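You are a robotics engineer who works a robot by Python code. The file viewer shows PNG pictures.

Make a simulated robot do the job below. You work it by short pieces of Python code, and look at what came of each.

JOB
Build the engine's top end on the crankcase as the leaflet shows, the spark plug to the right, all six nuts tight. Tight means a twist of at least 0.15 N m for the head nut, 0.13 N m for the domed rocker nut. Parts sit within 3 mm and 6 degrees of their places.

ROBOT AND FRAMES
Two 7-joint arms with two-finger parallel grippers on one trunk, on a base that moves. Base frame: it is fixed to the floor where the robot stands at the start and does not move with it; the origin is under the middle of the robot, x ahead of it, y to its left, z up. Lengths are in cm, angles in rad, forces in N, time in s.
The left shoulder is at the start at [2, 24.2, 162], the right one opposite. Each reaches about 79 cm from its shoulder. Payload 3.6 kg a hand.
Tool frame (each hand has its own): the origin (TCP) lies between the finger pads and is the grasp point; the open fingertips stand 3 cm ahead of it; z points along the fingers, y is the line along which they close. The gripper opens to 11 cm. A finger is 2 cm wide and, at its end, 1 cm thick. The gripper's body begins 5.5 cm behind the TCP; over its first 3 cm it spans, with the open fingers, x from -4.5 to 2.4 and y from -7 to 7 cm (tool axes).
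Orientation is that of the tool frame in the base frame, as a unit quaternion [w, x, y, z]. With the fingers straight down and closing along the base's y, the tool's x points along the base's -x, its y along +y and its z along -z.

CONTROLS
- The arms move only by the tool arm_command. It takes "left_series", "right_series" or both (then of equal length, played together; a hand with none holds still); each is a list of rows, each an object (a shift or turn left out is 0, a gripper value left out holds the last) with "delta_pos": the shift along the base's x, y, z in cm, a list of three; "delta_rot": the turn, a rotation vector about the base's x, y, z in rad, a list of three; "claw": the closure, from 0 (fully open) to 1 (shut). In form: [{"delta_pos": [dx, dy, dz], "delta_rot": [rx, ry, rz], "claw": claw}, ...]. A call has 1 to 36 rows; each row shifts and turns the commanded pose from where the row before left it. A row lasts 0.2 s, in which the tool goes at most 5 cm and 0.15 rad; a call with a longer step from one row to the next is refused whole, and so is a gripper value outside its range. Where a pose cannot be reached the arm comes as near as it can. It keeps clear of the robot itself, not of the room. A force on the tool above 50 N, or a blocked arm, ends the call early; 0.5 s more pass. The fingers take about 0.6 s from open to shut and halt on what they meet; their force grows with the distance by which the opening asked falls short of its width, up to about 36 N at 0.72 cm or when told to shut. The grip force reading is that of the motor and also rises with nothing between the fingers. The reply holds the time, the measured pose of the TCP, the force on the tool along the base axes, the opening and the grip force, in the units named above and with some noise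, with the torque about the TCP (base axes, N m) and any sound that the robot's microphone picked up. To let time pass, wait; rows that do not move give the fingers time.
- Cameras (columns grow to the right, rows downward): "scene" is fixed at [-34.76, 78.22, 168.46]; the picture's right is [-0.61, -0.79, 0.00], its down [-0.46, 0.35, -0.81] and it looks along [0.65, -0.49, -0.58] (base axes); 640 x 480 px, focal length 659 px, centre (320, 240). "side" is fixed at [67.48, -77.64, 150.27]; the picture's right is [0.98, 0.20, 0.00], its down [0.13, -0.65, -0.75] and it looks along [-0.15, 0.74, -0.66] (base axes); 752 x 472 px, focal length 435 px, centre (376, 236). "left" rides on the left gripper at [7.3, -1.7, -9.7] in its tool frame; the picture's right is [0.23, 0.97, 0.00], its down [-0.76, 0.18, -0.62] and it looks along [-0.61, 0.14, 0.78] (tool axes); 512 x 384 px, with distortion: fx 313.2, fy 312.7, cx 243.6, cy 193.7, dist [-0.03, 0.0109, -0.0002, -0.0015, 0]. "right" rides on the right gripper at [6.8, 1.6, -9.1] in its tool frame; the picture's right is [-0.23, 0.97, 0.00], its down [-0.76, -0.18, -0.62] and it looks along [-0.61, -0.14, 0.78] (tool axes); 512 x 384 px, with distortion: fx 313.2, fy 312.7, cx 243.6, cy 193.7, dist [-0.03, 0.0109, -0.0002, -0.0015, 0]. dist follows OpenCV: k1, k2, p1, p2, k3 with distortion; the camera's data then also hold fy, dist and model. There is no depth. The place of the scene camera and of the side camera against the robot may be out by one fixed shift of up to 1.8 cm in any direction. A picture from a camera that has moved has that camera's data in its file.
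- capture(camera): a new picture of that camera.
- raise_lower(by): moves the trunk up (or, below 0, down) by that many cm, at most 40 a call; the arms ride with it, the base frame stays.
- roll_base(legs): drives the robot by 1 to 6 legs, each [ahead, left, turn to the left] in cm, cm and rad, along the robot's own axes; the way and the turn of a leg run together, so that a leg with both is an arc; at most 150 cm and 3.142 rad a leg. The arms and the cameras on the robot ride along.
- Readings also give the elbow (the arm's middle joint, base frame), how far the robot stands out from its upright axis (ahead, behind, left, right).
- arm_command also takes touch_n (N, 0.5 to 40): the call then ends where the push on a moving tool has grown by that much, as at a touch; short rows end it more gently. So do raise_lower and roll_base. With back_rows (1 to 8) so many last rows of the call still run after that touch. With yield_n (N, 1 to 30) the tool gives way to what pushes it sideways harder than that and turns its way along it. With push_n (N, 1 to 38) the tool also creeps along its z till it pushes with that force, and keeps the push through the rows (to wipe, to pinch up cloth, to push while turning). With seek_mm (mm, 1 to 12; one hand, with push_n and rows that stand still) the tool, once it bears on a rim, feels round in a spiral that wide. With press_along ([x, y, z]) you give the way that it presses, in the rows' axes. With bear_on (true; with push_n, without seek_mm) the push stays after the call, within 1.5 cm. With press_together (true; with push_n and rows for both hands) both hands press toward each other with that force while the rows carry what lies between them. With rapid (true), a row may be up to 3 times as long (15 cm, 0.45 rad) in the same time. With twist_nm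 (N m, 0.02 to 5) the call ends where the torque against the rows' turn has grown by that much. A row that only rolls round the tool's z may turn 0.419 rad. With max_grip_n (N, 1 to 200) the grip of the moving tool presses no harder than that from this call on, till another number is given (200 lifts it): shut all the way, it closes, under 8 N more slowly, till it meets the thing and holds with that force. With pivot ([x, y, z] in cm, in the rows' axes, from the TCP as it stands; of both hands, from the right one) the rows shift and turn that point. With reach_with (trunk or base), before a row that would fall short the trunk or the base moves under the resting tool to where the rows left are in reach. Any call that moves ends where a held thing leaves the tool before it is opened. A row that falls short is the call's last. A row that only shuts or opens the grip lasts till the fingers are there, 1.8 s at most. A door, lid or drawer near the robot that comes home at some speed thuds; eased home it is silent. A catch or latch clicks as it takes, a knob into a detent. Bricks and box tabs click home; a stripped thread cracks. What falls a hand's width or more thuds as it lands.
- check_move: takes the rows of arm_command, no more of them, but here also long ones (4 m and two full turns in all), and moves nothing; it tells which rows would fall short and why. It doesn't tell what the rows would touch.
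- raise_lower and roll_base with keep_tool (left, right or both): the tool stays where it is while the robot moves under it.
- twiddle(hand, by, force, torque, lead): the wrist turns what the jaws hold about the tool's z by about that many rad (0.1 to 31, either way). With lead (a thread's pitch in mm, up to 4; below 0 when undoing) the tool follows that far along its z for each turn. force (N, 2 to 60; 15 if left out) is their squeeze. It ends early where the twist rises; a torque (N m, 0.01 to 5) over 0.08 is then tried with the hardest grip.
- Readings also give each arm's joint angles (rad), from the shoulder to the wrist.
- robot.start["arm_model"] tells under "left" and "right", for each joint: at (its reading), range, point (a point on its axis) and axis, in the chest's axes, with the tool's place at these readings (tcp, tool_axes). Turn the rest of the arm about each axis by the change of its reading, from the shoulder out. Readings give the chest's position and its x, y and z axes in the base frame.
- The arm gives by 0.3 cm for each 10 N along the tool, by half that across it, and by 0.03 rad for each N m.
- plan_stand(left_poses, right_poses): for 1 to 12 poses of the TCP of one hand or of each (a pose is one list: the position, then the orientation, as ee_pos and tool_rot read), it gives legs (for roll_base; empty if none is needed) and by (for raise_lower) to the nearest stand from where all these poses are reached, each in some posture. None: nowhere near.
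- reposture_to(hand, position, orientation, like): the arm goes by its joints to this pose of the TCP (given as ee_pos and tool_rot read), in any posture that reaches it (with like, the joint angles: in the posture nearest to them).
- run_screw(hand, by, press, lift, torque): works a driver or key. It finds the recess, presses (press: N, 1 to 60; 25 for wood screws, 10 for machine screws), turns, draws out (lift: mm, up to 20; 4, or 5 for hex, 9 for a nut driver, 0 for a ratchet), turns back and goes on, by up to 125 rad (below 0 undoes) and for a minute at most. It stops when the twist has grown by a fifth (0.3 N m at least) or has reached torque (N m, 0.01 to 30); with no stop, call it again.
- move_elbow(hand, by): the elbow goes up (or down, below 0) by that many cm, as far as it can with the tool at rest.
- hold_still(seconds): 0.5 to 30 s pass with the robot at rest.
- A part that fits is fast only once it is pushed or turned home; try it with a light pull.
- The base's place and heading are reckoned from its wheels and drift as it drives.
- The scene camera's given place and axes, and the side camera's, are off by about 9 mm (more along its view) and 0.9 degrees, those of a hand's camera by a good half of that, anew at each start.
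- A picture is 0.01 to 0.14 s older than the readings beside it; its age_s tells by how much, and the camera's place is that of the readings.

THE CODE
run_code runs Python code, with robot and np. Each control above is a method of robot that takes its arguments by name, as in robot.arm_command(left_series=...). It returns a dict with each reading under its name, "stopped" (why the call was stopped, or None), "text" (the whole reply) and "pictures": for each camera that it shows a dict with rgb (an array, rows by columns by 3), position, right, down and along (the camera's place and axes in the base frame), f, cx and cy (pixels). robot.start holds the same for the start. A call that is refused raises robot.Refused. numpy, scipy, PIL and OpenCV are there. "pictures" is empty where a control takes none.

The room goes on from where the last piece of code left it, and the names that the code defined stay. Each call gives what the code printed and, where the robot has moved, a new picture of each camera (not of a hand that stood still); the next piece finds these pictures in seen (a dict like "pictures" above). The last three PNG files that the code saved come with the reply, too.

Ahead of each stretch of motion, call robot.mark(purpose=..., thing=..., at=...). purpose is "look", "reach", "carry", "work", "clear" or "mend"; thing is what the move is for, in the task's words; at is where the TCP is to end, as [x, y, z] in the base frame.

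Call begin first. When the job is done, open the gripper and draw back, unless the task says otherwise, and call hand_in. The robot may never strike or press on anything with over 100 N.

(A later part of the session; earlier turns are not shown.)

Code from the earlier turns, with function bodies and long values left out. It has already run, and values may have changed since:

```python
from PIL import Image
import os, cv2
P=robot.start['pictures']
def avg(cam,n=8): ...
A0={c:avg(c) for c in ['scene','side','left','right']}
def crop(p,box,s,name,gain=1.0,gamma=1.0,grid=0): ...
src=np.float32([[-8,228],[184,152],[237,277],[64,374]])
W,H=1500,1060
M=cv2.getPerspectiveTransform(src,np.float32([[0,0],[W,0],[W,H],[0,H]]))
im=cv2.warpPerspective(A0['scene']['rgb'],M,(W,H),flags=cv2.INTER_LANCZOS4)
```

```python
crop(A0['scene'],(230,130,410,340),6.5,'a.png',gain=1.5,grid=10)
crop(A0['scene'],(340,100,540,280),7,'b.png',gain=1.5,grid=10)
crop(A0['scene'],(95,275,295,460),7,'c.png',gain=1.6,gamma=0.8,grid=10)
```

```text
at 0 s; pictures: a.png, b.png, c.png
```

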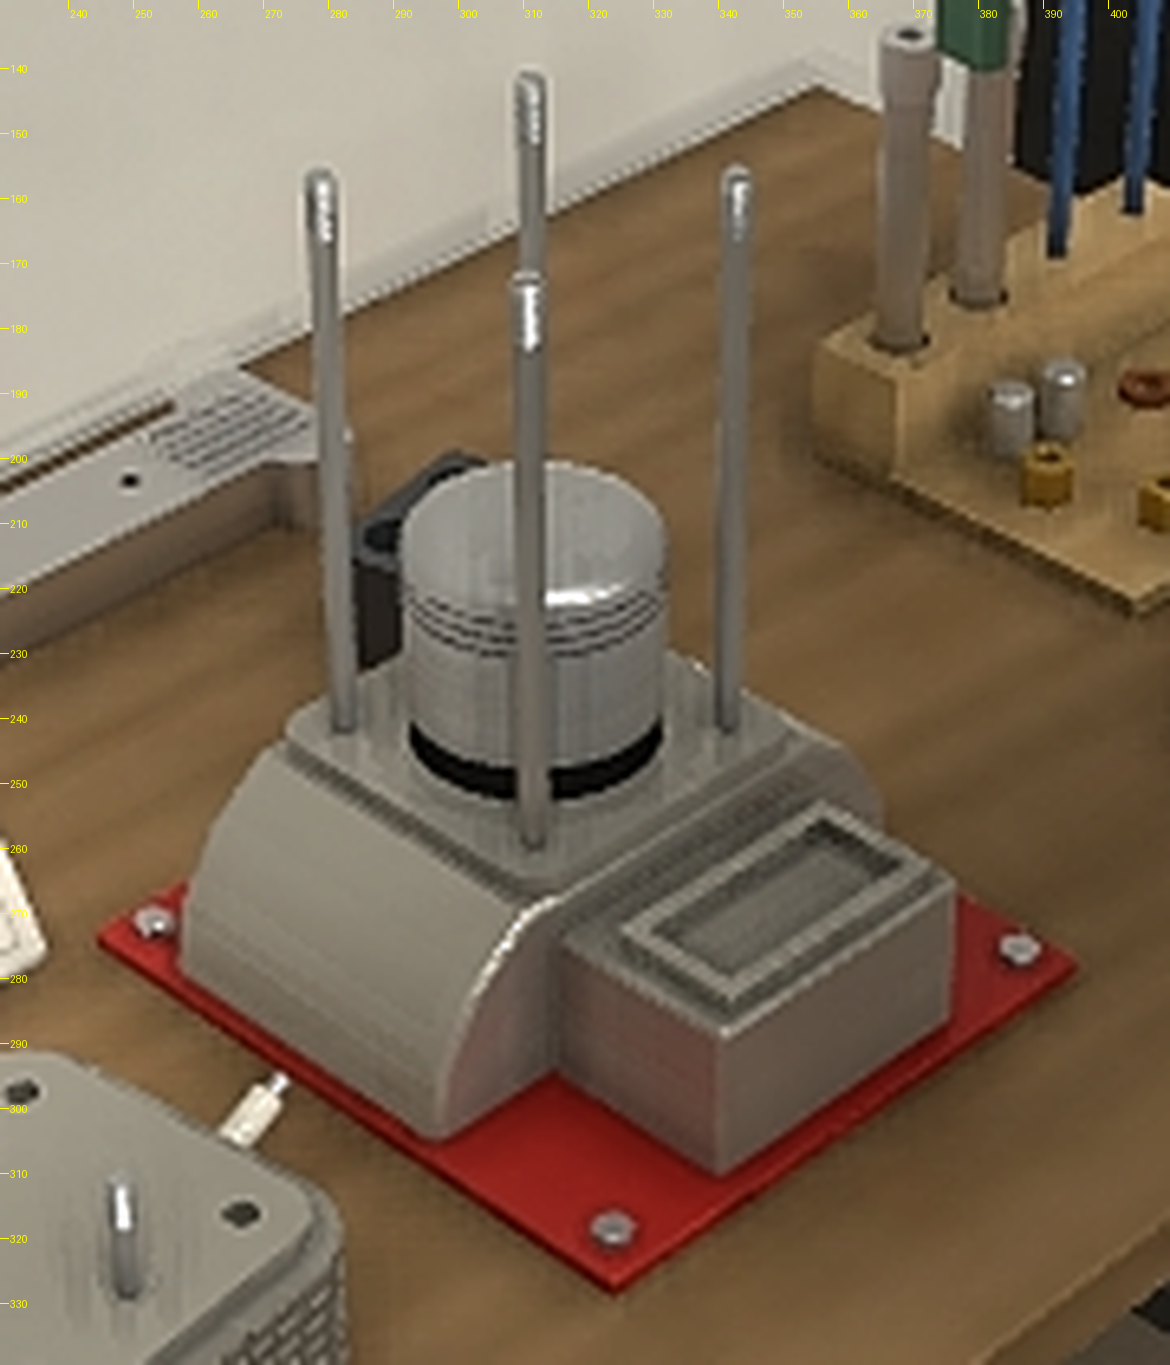

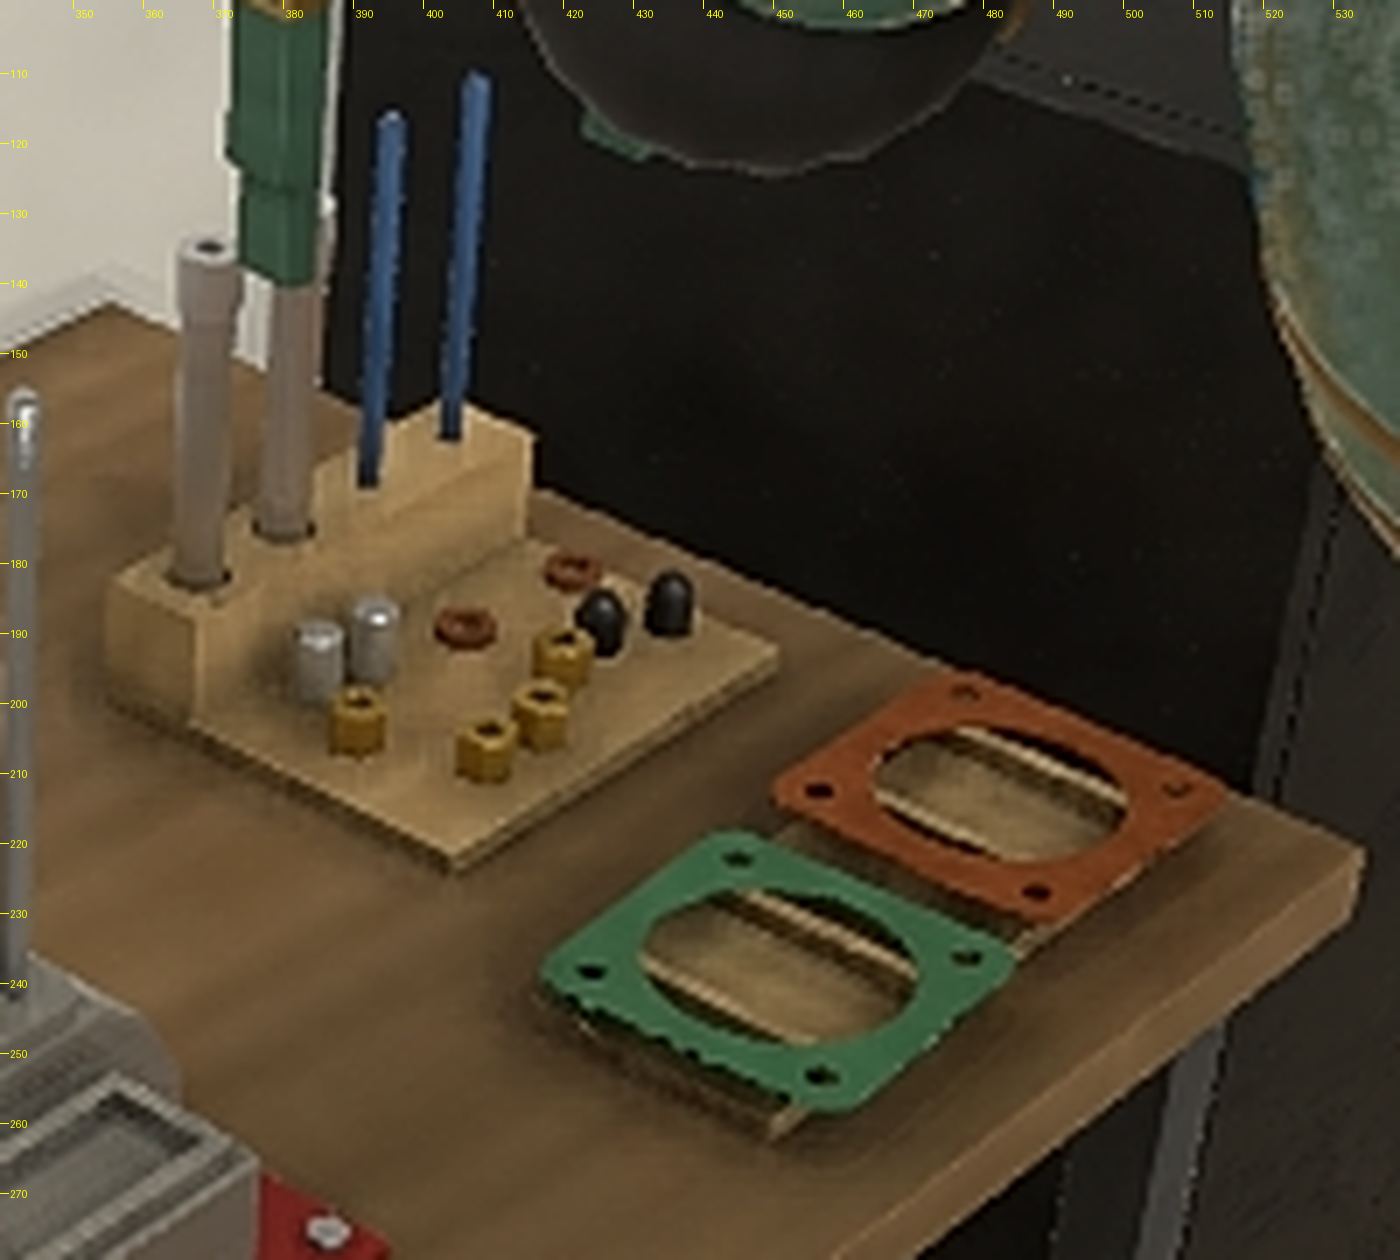

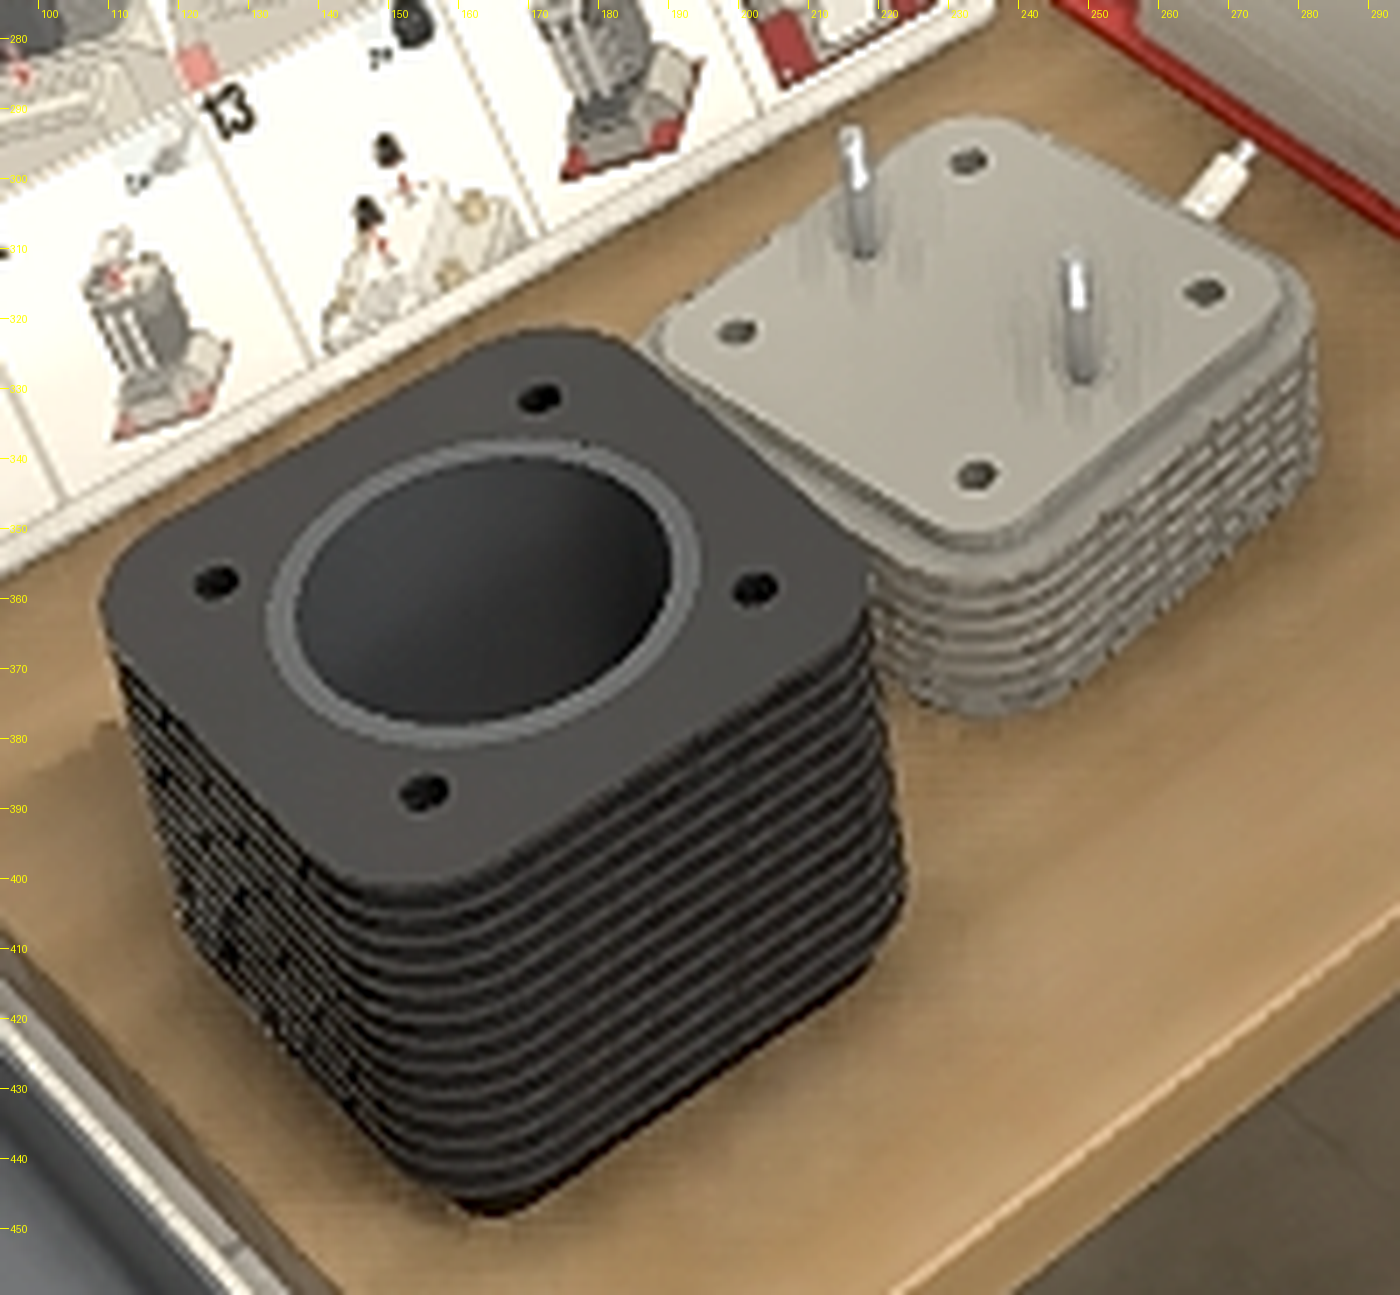

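```python
crop(A0['side'],(290,270,530,445),6,'a.png',gain=1.5,grid=10)
crop(A0['side'],(350,95,480,280),7,'b.png',gain=1.6,gamma=0.8,grid=10)
crop(A0['side'],(130,0,380,200),5,'c.png',gain=1.5,grid=10)
```

```text
at 0 s; pictures: a.png, b.png, c.png
```

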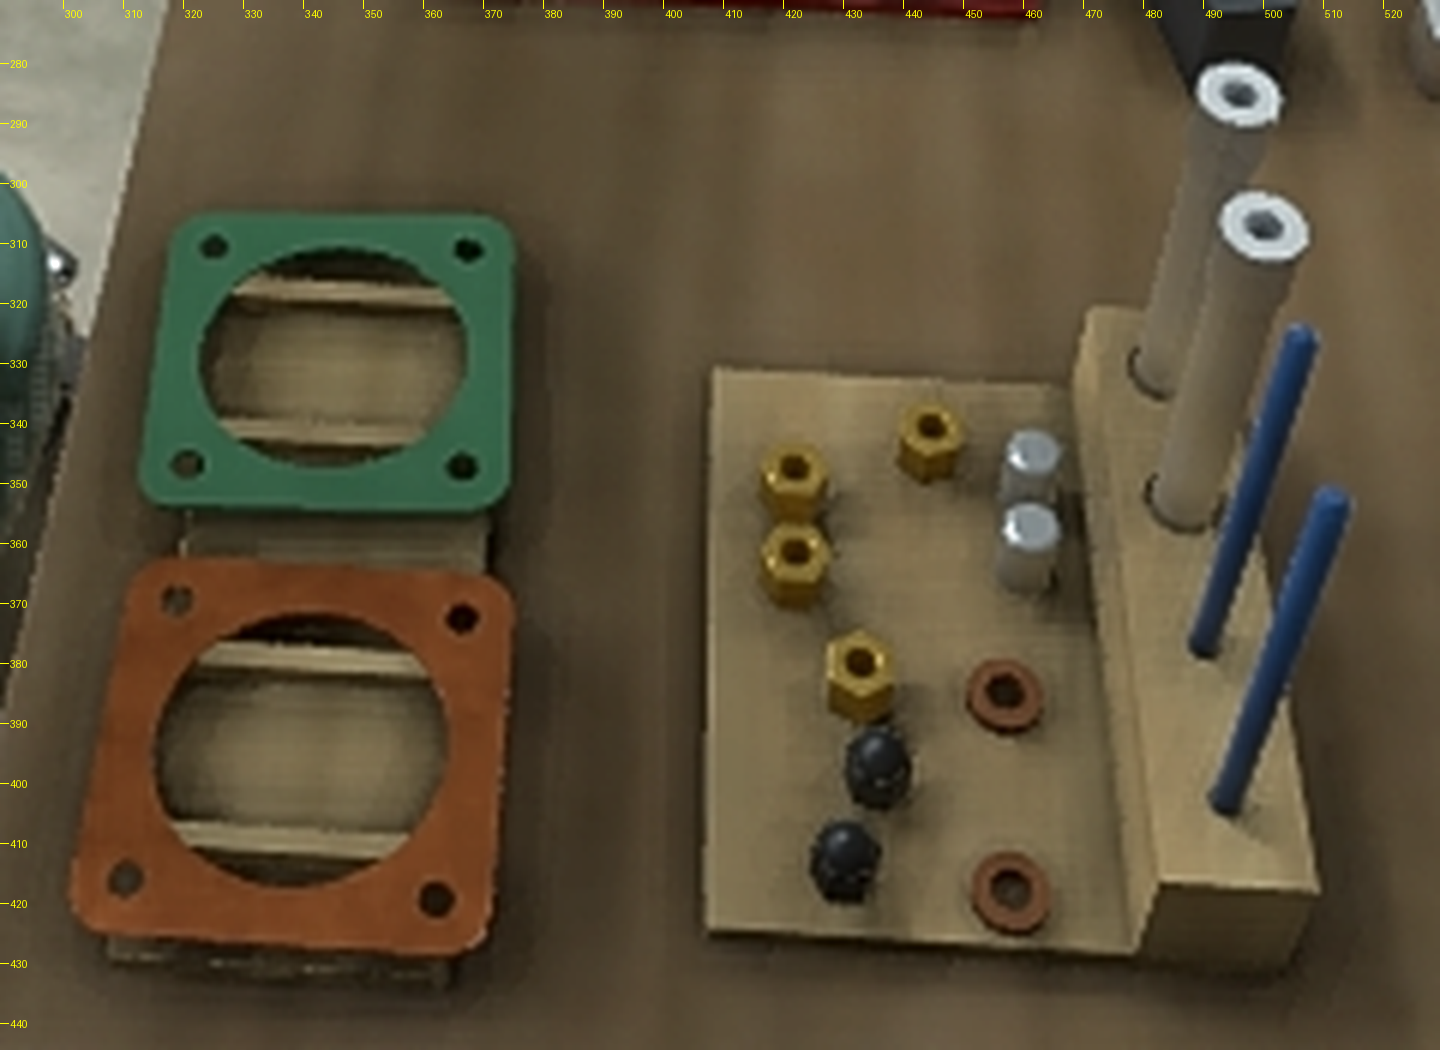

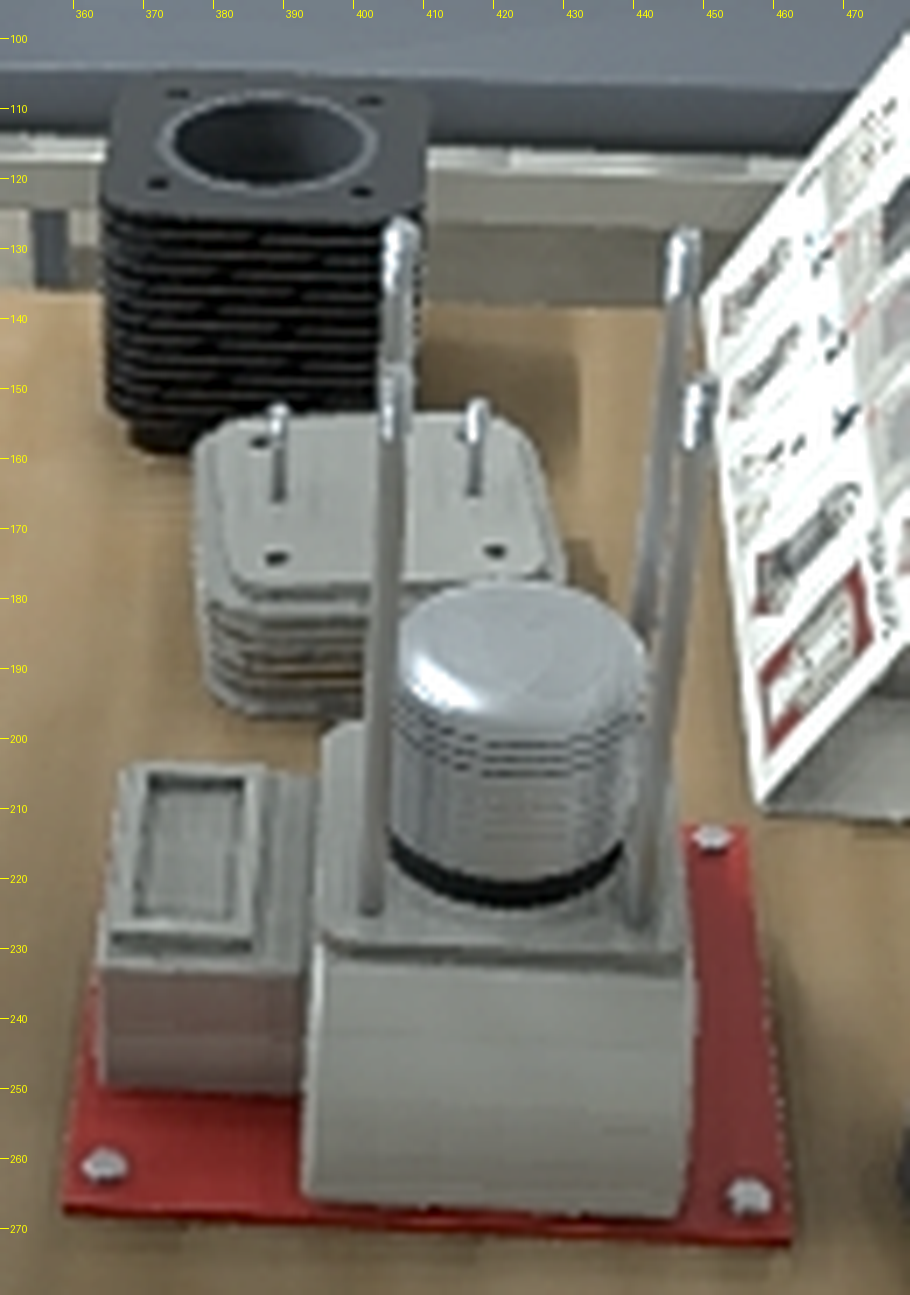

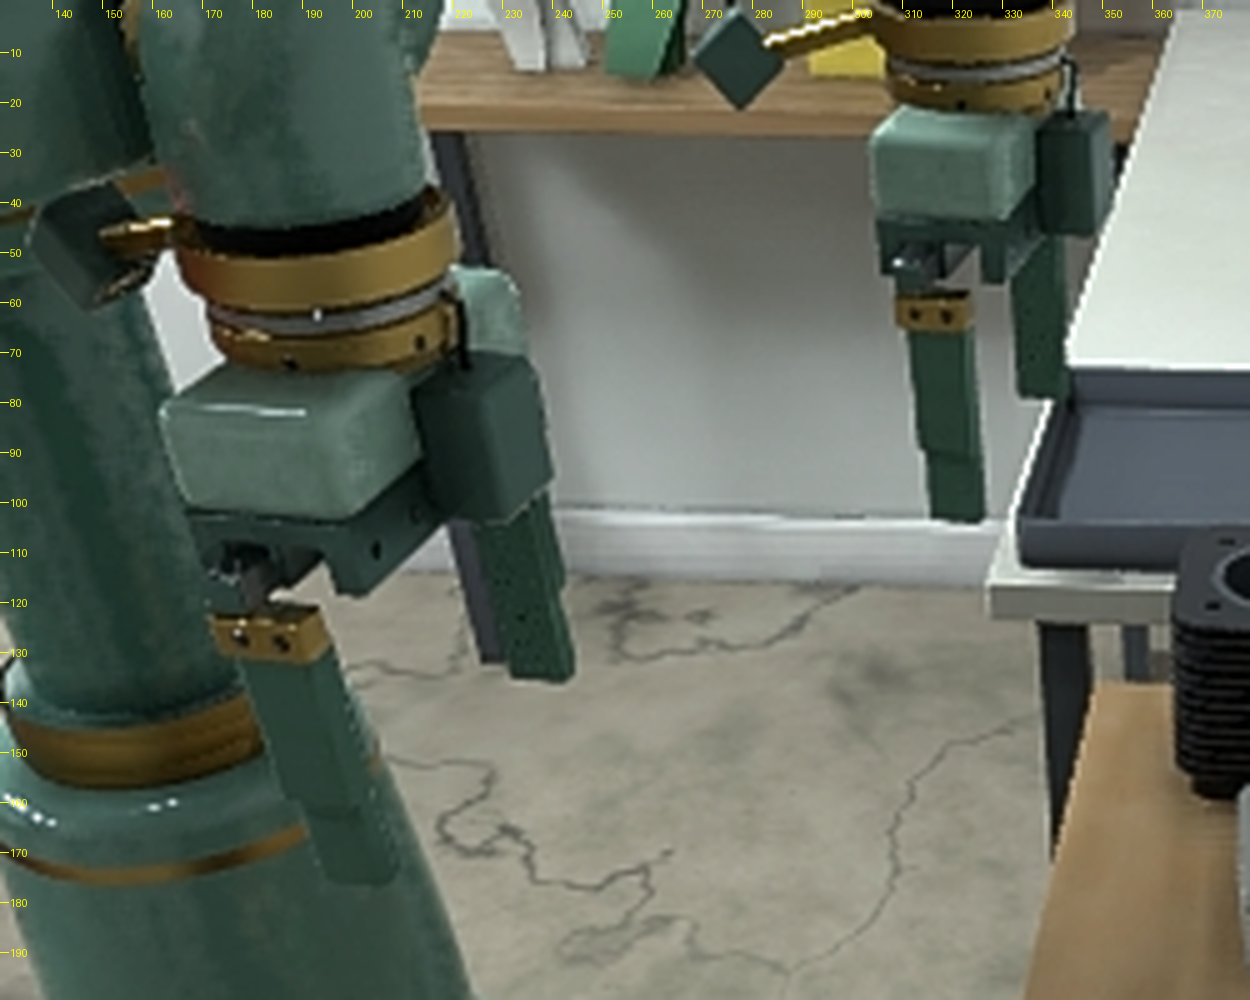

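```python
np.set_printoptions(precision=3,suppress=True,linewidth=160)
for i in range(6):
    r=robot.capture(camera='left')
    p=r['pictures']['left']
    print(r.get('time'),r.get('left_ee_pos'),r.get('left_tool_rot'),r.get('left_force'),p['position'],p['along'],r.get('robot x, y, heading'))
print(r.keys()); print(r['text'])
for c in ['left','right']: print(A0[c]['position'])
```

```text
None None None None [ 33.9   -0.48 128.28] [ 0.606  0.142 -0.783] None
None None None None [ 33.9   -0.48 128.28] [ 0.606  0.142 -0.783] None
None None None None [ 33.9   -0.48 128.28] [ 0.606  0.142 -0.783] None
None None None None [ 33.9   -0.48 128.28] [ 0.606  0.142 -0.783] None
None None None None [ 33.9   -0.48 128.28] [ 0.606  0.142 -0.783] None
None None None None [ 33.9   -0.48 128.28] [ 0.606  0.142 -0.783] None
dict_keys(['stopped', 'text', 'taken', 'pictures'])
taken
[ 33.9   -0.48 128.28]
[ 25.1  -24.5  128.43]
at 0 s; pictures: none, as the robot has not moved
```

```python
from scipy.spatial.transform import Rotation as Rot
from scipy.optimize import least_squares
def cv_(box,s,d): return {k:(box[0]+v[0]/s-.5,box[1]+v[1]/s-.5) for k,v in d.items()}
O={'scene':{},'side':{},'left':{},'right':{}}
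O['scene'].update(cv_((230,130),6.5,dict(stFL=(321,180),stFR=(530,82),stNR=(737,175),stNL=(528,280),sbFL=(342,726),sbNR=(727,726),sbNL=(532,843),bFL=(153,918),bNL=(612,1226),bNR=(1019,946),pkFL=(622,932),pkNL=(730,1003),pkNR=(925,866),pkFR=(822,802),rk1=(130,481))))
O['scene'].update(cv_((340,100),7,dict(gFL=(591,972),gFR=(737,859),gNR=(967,957),gNL=(821,1076),oFL=(819,791),oFR=(965,692),oNR=(1177,789),oNL=(1036,892),n1=(360,695),n2=(488,729),n3=(543,695),n4=(565,639),tu1=(208,247),rod1=(393,117),rod2=(478,77),tp1=(320,630),tp2=(375,607),se1=(465,622),se2=(573,567),trNL=(455,857),trNR=(778,650),d1=(603,595),d2=(673,576))))
O['scene'].update(cv_((95,275),7,dict(cFL=(216,582),cFR=(539,398),cNR=(755,589),cNL=(425,792),hFL=(737,332),hFR=(968,161),hNR=(1204,292),hNL=(977,475),hsF=(851,131),hsN=(1074,262),hbF=(864,252),hbN=(1083,376))))
O['side'].update(cv_((290,270),6,dict(gNL=(214,246),gFL=(468,249),gFR=(462,466),gNR=(187,464),oNL=(177,599),oFL=(462,618),oFR=(436,900),oNR=(125,879),n1=(931,427),n2=(794,467),n3=(795,551),n4=(860,661),tp1=(1033,451),tp2=(1031,526),se1=(1004,690),se2=(1010,887),tu1=(1239,94),tu2=(1264,226),rod1=(1301,335),rod2=(1333,497),trNL=(713,368),trNR=(706,930),d1=(880,745),d2=(846,839))))
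O['side'].update(cv_((350,95),7,dict(cNL=(178,93),cFL=(371,101),cFR=(361,191),cNR=(158,183),hNL=(260,442),hFR=(495,551),hNR=(276,558),hsN=(279,408),hsF=(477,403),hbN=(279,497),hbF=(473,491),stNL=(400,224),stFL=(684,235),stNR=(395,372),stFR=(701,381),sbNR=(371,907),sbFR=(638,920),bNR=(104,1163),bFR=(748,1195),bFL=(711,835),pkNL=(137,765),pkFL=(265,765),pkFR=(254,937),pkNR=(110,935))))
O['side'].update(cv_((340,60),5,dict(rk2=(960,850),rk1=(995,962),bkL=(752,961),bkR=(784,1026))))
O['left'].update(cv_((150,20),4,dict(bNR=(190,119),bNL=(679,174),stNR=(268,780),stNL=(606,806),sbNR=(301,425),sbNL=(533,447),hNR=(944,356),hNL=(1165,354),hFL=(1091,545),hsN=(1100,410),hsF=(1032,592),hbN=(1055,368),hbF=(996,543),bkR=(116,755),bkL=(198,748),rk2=(384,897),pkNR=(312,176),pkNL=(581,203),pkFL=(553,336),pkFR=(303,311))))
O['left'].update(cv_((0,0),6,dict(gFR=(212,314),gFL=(562,328),n4=(103,750),n3=(212,703))))
O['right'].update(cv_((140,60),6.5,dict(gNL=(940,167),gNR=(624,299),gFR=(750,564),gFL=(1042,455),oNL=(464,372),oNR=(178,476),oFR=(318,717),oFL=(585,632),n2=(869,845),n3=(778,871),n4=(690,942),n1=(961,928),tp1=(948,1020),tp2=(868,1037),se1=(734,1010),se2=(569,1050),trNL=(993,706),trNR=(437,876))))
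O['right'].update(cv_((350,30),6,dict(bNR=(217,355),bNL=(953,115),sbNR=(535,682),sbNL=(884,582),pkNR=(503,371),pkNL=(905,250),pkFL=(884,424),pkFR=(503,538),bkR=(235,1175))))
def camRt(p,d=None):
    R=np.array([p['right'],p['down'],p['along']],float).T
    R=Rot.from_matrix(R).as_matrix(); t=np.array(p['position'],float)
    if d is not None:
        t=t+R@d[:3]; R=R@Rot.from_rotvec(d[3:]).as_matrix()
    return R,t
def projc(p,Xc):
    x=Xc[...,0]/Xc[...,2]; y=Xc[...,1]/Xc[...,2]
    if 'dist' in p:
        k1,k2,p1,p2,k3=p['dist']; r2=x*x+y*y; f=1+k1*r2+k2*r2*r2
        x,y=x*f+2*p1*x*y+p2*(r2+2*x*x), y*f+p1*(r2+2*y*y)+2*p2*x*y
    return np.stack([p['f']*x+p['cx']-.5,p.get('fy',p['f'])*y+p['cy']-.5],-1)
def proj(p,X,d=None):
    R,t=camRt(p,d); return projc(p,(np.asarray(X,float)-t)@R)
def ray(p,uv,d=None):
    R,t=camRt(p,d)
    xd=(uv[0]+.5-p['cx'])/p['f']; yd=(uv[1]+.5-p['cy'])/p.get('fy',p['f']); x,y=xd,yd
    if 'dist' in p:
        k1,k2,p1,p2,k3=p['dist']
        for i in range(10):
            r2=x*x+y*y; f=1+k1*r2+k2*r2*r2
            x,y=(xd-2*p1*x*y-p2*(r2+2*x*x))/f,(yd-p1*(r2+2*y*y)-2*p2*x*y)/f
    v=R@np.array([x,y,1]); return t,v/np.linalg.norm(v)
def tri(rays):
    A=np.zeros((3,3));b=np.zeros(3)
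    for t,v in rays:
        M=np.eye(3)-np.outer(v,v);A+=M;b+=M@t
    return np.linalg.solve(A,b)
def onz(p,uv,z,d=None):
    t,v=ray(p,uv,d); return t+v*(z-t[2])/v[2]
# fingertips in tool frame
for c,pos in [('left',[41.09,1.30,118.74]),('right',[31.78,-26.17,119.42])]:
    Rt=np.diag([-1.,1,-1])
    for x in (1,-1):
        for y in (-5.5,5.5):
            print(c,x,y,proj(A0[c],np.array(pos)+Rt@[x,y,3]))
print(cv_((0,0),6,dict(a=(682,570),b=(690,812))),cv_((150,20),4,dict(a=(835,518),b=(767,640))),cv_((350,30),6,dict(a=(50,515),b=(52,732))))
crop(A0['right'],(90,140,170,220),10,'a.png',gain=2,grid=10)
crop(A0['left'],(320,130,400,210),10,'b.png',gain=2,grid=10)
crop(A0['scene'],(360,60,420,150),10,'c.png',gain=1.5,grid=10)
```

```text
left 1 -5.5 [122.434 103.76 ]
left 1 5.5 [363.921 154.874]
left -1 -5.5 [122.607 144.589]
left -1 5.5 [345.907 187.778]
right 1 -5.5 [114.837 151.207]
right 1 5.5 [369.67   96.508]
right -1 -5.5 [134.457 186.072]
right -1 5.5 [369.033 140.066]
{'a': (113.16666666666667, 94.5), 'b': (114.5, 134.83333333333334)} {'a': (358.25, 149.0), 'b': (341.25, 179.5)} {'a': (357.8333333333333, 115.33333333333333), 'b': (358.1666666666667, 151.5)}
at 0 s; pictures: a.png, b.png, c.png
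```

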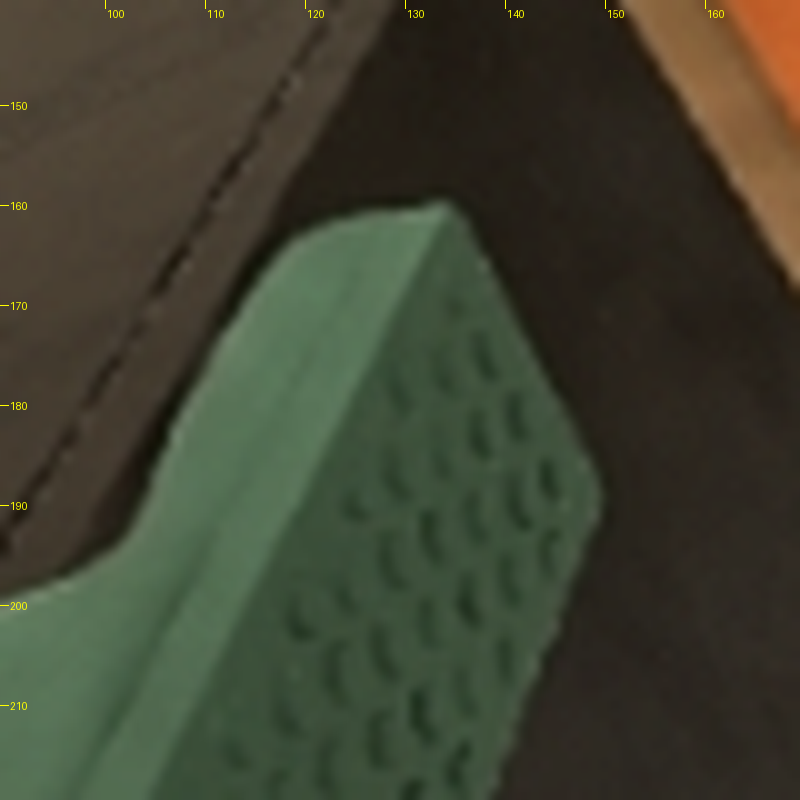

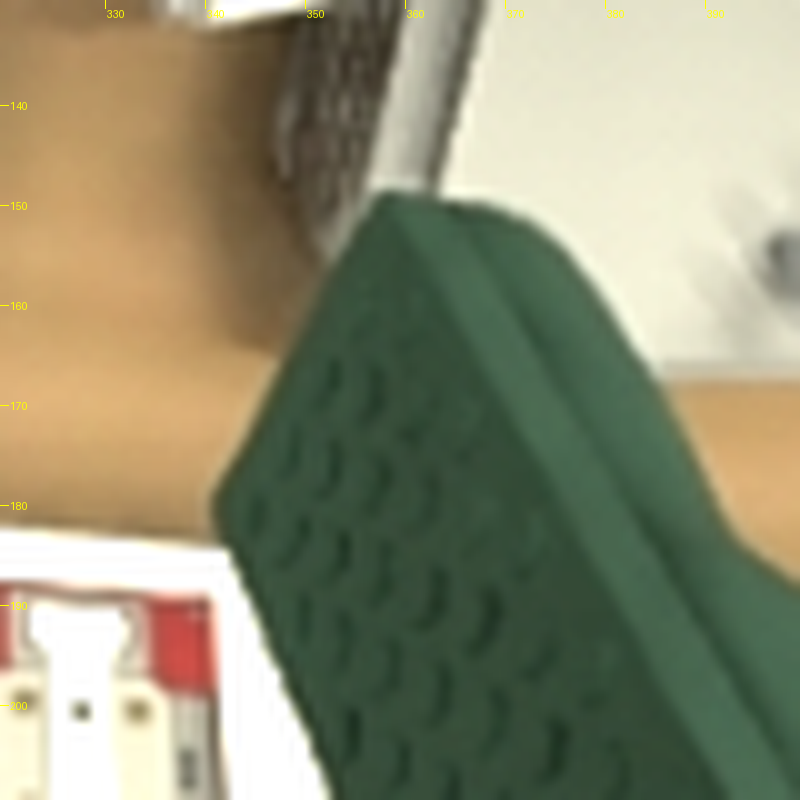

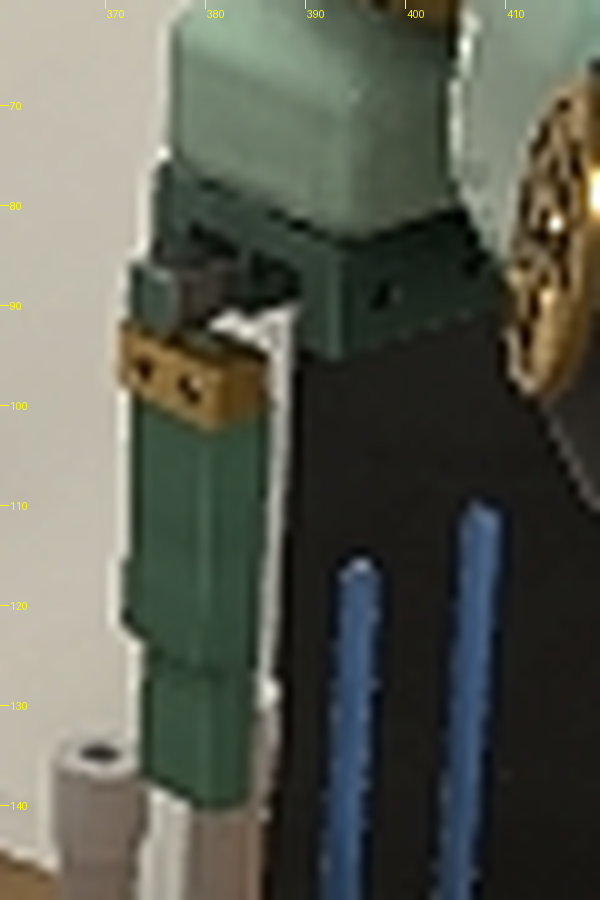

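```python
Rdown=np.diag([-1.,1,-1])
T0={'left':np.array([41.09,1.30,118.72]),'right':np.array([31.80,-26.17,119.40])}
FT={'left':{(1,-5.5):(113.3,94.3),(-1,-5.5):(114.5,134.8),(1,5.5):(357.9,148.4),(-1,5.5):(340.3,180.0)},
    'right':{(1,-5.5):(134.3,159.5),(-1,-5.5):(150,188.8),(1,5.5):(357.6,115.0),(-1,5.5):(358.0,152)}}
# finger tips seen from side cam (centre of the tip's near lower edge)
cams=['scene','side','left','right']
names=sorted({k for c in cams for k in O[c] if sum(k in O[cc] for cc in cams)>=2})
X0=np.array([tri([ray(A0[c],O[c][k]) for c in cams if k in O[c]]) for k in names])
ix={k:i for i,k in enumerate(names)}
sameZ=[['gFL','gFR','gNL','gNR'],['oFL','oFR','oNL','oNR'],['stFL','stFR','stNL','stNR'],['bFL','bNL','bNR'],['cFL','cFR','cNL','cNR'],['hFL','hFR','hNL','hNR'],['n1','n2','n3','n4'],['pkFL','pkFR','pkNL','pkNR'],['sbNR','sbNL'],['trNL','trNR']]
def res(v):
    D=v[:24].reshape(4,6); fz=v[24:26]; X=v[26:].reshape(-1,3); r=[]
    for ci,c in enumerate(cams):
        ks=[k for k in O[c] if k in ix]
        r.append(((proj(A0[c],X[[ix[k] for k in ks]],D[ci])-np.array([O[c][k] for k in ks]))/0.4).ravel())
        s=np.array([1.2,1.2,2,.016,.016,.016]) if ci<2 else np.array([.5,.5,1,.009,.009,.009])
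        r.append(D[ci]/s)
        if c in FT:
            for (x,y),uv in FT[c].items():
                r.append((proj(A0[c],T0[c]+Rdown@[x*(1+fz[1]),y,3+fz[0]],D[ci])-uv)/0.7)
    r.append(fz/0.1)
    for g in sameZ:
        z=X[[ix[k] for k in g],2]; r.append((z-z.mean())/0.03)
    for a,b in [('stNR','sbNR'),('stNL','sbNL')]:
        r.append((X[ix[a],:2]-X[ix[b],:2])/0.05)
    return np.concatenate(r)
sol=least_squares(res,np.r_[np.zeros(26),X0.ravel()],loss='soft_l1')
D=dict(zip(cams,sol.x[:24].reshape(4,6))); X=dict(zip(names,sol.x[26:].reshape(-1,3)))
print(D,sol.x[24:26],sol.cost)
for k in names:
    print(k,X[k],' '.join('%s:%.1f'%(c[:2],np.linalg.norm(proj(A0[c],X[k],D[c])-O[c][k])) for c in cams if k in O[c]))
for c in FT:
    for (x,y),uv in FT[c].items(): print(c,proj(A0[c],T0[c]+Rdown@[x*(1+sol.x[25]),y,3+sol.x[24]],D[c])-uv)
```

```text
{'scene': array([-0.178,  0.137,  1.21 , -0.004,  0.001,  0.003]), 'side': array([-0.836,  0.184, -0.547,  0.001, -0.003,  0.004]), 'left': array([ 0.263,  0.337,  0.176,  0.   ,  0.005, -0.006]), 'right': array([-0.241, -0.19 , -1.89 ,  0.   ,  0.003, -0.009])} [ 0.006 -0.031] 35.56272200114576
bFL [68.071 18.583 75.152] sc:0.1 si:0.1
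bNL [45.88  15.554 75.144] sc:0.2 le:0.3 ri:0.5
bNR [48.491 -4.184 75.154] sc:0.3 si:0.1 le:0.1 ri:0.1
bkL [78.116  1.029 78.822] si:0.0 le:0.0
bkR [79.61  -3.093 78.826] si:0.1 le:0.1 ri:0.1
cFL [48.185 55.986 87.096] sc:0.0 si:0.1
cFR [49.178 46.899 87.096] sc:0.1 si:0.2
cNL [39.095 54.969 87.098] sc:0.0 si:0.1
cNR [40.083 45.856 87.098] sc:0.1 si:0.1
d1 [ 69.126 -36.85   77.068] sc:0.0 si:0.0
d2 [ 68.45  -39.987  77.071] sc:0.1 si:0.1
gFL [ 52.736 -20.044  76.061] sc:0.2 si:0.1 le:0.1 ri:0.2
gFR [ 54.479 -29.048  76.06 ] sc:0.2 si:0.1 le:0.0 ri:0.3
gNL [ 43.728 -21.76   76.069] sc:0.2 si:0.3 ri:0.2
gNR [ 45.461 -30.813  76.068] sc:0.1 si:0.2 ri:0.1
hFL [55.471 38.613 80.06 ] sc:0.1 le:0.1
hFR [57.783 29.74  80.062] sc:0.1 si:0.1
hNL [46.594 36.287 80.064] sc:0.1 si:0.1 le:0.1
hNR [48.895 27.434 80.062] sc:0.2 si:0.1 le:0.1
hbF [56.275 34.167 80.091] sc:0.3 si:0.1 le:0.6
hbN [48.154 32.053 80.139] sc:0.5 si:0.2 le:0.5
hsF [56.242 34.019 84.417] sc:0.4 si:0.2 le:0.2
hsN [48.089 31.991 84.331] sc:0.2 si:0.4 le:0.1
n1 [ 69.689 -24.844  76.674] sc:0.7 si:0.1 ri:0.4
n2 [ 65.385 -27.291  76.667] sc:0.2 si:0.1 ri:0.0
n3 [ 65.817 -30.47   76.675] sc:0.1 si:0.0 le:0.2 ri:0.2
n4 [ 68.233 -33.973  76.672] sc:0.2 si:0.2 le:0.1 ri:0.1
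oFL [ 55.711 -34.545  76.06 ] sc:0.1 si:0.1 ri:0.1
oFR [ 56.938 -43.666  76.065] sc:0.3 si:0.1 ri:0.2
oNL [ 46.611 -35.73   76.065] sc:0.0 si:0.2 ri:0.2
oNR [ 47.877 -44.855  76.065] sc:0.1 si:0.1 ri:0.1
pkFL [51.33  11.232 81.543] sc:0.9 si:0.3 le:0.2 ri:0.2
pkFR [52.658  1.559 81.536] sc:0.4 si:0.2 le:0.1 ri:0.2
pkNL [46.399 10.548 81.521] sc:0.3 si:0.8 le:1.0 ri:0.8
pkNR [47.681  0.889 81.527] sc:1.2 si:0.6 le:0.2 ri:0.3
rk1 [90.066  5.36  76.927] sc:0.1 si:0.1
rk2 [88.934 13.721 76.96 ] si:0.0 le:0.0
rod1 [ 78.29  -32.98   94.517] sc:0.2 si:0.1
rod2 [ 78.954 -37.884  94.513] sc:0.1 si:0.0
sbNL [55.462 11.518 82.889] sc:0.4 le:0.5 ri:0.1
sbNR [56.676  2.392 82.891] sc:0.5 si:0.2 le:0.3 ri:0.3
se1 [ 72.799 -33.315  75.409] sc:0.0 si:0.1 ri:0.1
se2 [ 73.374 -39.64   75.382] sc:0.2 si:0.0 ri:0.2
stFL [ 64.451  12.739 103.8  ] sc:0.2 si:0.2
stFR [ 65.698   3.667 103.799] sc:0.1 si:0.1
stNL [ 55.455  11.478 103.81 ] sc:0.2 si:0.6 le:0.2
stNR [ 56.662   2.402 103.803] sc:0.2 si:0.1 le:0.1
tp1 [ 73.009 -25.82   77.622] sc:0.4 si:0.1 ri:0.5
tp2 [ 73.108 -28.673  77.604] sc:0.2 si:0.1 ri:0.2
trNL [ 62.056 -22.53   74.743] sc:0.4 si:0.2 ri:0.1
trNR [ 64.819 -42.302  74.736] sc:0.2 si:0.5 ri:0.7
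tu1 [ 77.041 -22.983  92.791] sc:0.2 si:0.1
left [ 0.282 -0.278]
left [-0.369  0.031]
left [-0.017 -0.213]
left [0.146 0.814]
right [0.317 0.013]
right [-0.116  0.268]
right [0.086 0.321]
right [-0.342 -1.002]
at 0 s; pictures: none, as the robot has not moved
```

```python
from PIL import ImageDraw
def ortho(p,d,c,z,half,ang=0,ppc=50,gain=1.5,gamma=1.0,name=None,marks=()):
    # view from above: up = local x (ahead), left = local y
    n=int(2*half*ppc); g=(np.arange(n)+.5)/ppc-half
    lx=-g[:,None]+0*g[None,:]; ly=-g[None,:]+0*g[:,None]
    ca,sa=np.cos(ang),np.sin(ang)
    Pw=np.stack([c[0]+ca*lx-sa*ly,c[1]+sa*lx+ca*ly,z+0*lx],-1)
    uv=proj(p,Pw,d).astype(np.float32)
    a=cv2.remap(p['rgb'],uv[...,0],uv[...,1],cv2.INTER_CUBIC)
    im=Image.fromarray(np.clip(255*(a/255.*gain)**gamma,0,255).astype(np.uint8)); dr=ImageDraw.Draw(im)
    for k in range(-int(half),int(half)+1):
        q=(half-k)*ppc
        dr.line([(q,0),(q,10)],fill=(255,255,0));dr.text((q+2,10),str(k),fill=(255,255,0))
        dr.line([(0,q),(10,q)],fill=(255,255,0));dr.text((12,q-5),str(k),fill=(255,255,0))
        for j in range(-int(half),int(half)+1):
            w=(half-j)*ppc; dr.ellipse([q-1,w-1,q+1,w+1],fill=(0,255,255))
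    for m in marks:
        e=np.array(m[:2])-np.array(c[:2]); l=np.array([ca*e[0]+sa*e[1],-sa*e[0]+ca*e[1]])
        q=(half-l[1])*ppc; w=(half-l[0])*ppc; r=(m[2] if len(m)>2 else .1)*ppc
        dr.ellipse([q-r,w-r,q+r,w+r],outline=(255,0,255))
    if name: im.save(name)
    return im
def sq(pre,XX=None):
    XX=XX or X
    P=np.array([XX[pre+k] for k in ['FL','FR','NR','NL']]); c=P.mean(0)
    L=np.array([1+1j,1-1j,-1-1j,-1+1j]); w=((P[:,0]-c[0])+1j*(P[:,1]-c[1]))@L.conj()/8
    return c,np.angle(w),2*abs(w)
for pre in ['st','g','o','c','h']: print(pre,sq(pre),np.degrees(sq(pre)[1]))
def hcat(ims,name):
    W=sum(i.width for i in ims);H=max(i.height for i in ims);o=Image.new('RGB',(W,H));x=0
    for i in ims:o.paste(i,(x,0));x+=i.width
    o.save(name); return o
c,a,_=sq('g'); i1=ortho(A0['right'],D['right'],c,c[2],9,a,40)
c,a,_=sq('o'); i2=ortho(A0['right'],D['right'],c,c[2],9,a,40); hcat([i1,i2],'a.png')
c,a,_=sq('h'); i1=ortho(A0['left'],D['left'],c,c[2],9,a,40,gain=1.2);i2=ortho(A0['scene'],D['scene'],c,c[2],9,a,40); hcat([i1,i2],'b.png')
c,a,_=sq('c'); i1=ortho(A0['scene'],D['scene'],c,c[2],9,a,40,gamma=.7);i2=ortho(A0['side'],D['side'],c,c[2],9,a,40,gamma=.7); hcat([i1,i2],'c.png')
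print(tri([ray(A0['scene'],(340+1364/7-.5,100+853/7-.5),D['scene']),ray(A0['side'],(278.5,447.5),D['side']),ray(A0['right'],(135,106),D['right'])]))
```

```text
st (array([ 60.567,   7.572, 103.803]), np.float64(0.13681980772441724), np.float64(9.130146992339093)) 7.839197536400528
g (array([ 49.101, -25.416,  76.065]), np.float64(0.19047173757356525), np.float64(9.187175070170614)) 10.913226679488673
o (array([ 51.784, -39.699,  76.064]), np.float64(0.13287126136335708), np.float64(9.182612987554585)) 7.612962494700041
c (array([44.136, 50.928, 87.097]), np.float64(0.11057889367486322), np.float64(9.152130923576665)) 6.335703910795536
h (array([52.186, 33.018, 80.062]), np.float64(0.25482002043153623), np.float64(9.16901396219095)) 14.600111706164432
[ 43.076 -50.035  73.241]
at 0 s; pictures: a.png, b.png, c.png
```

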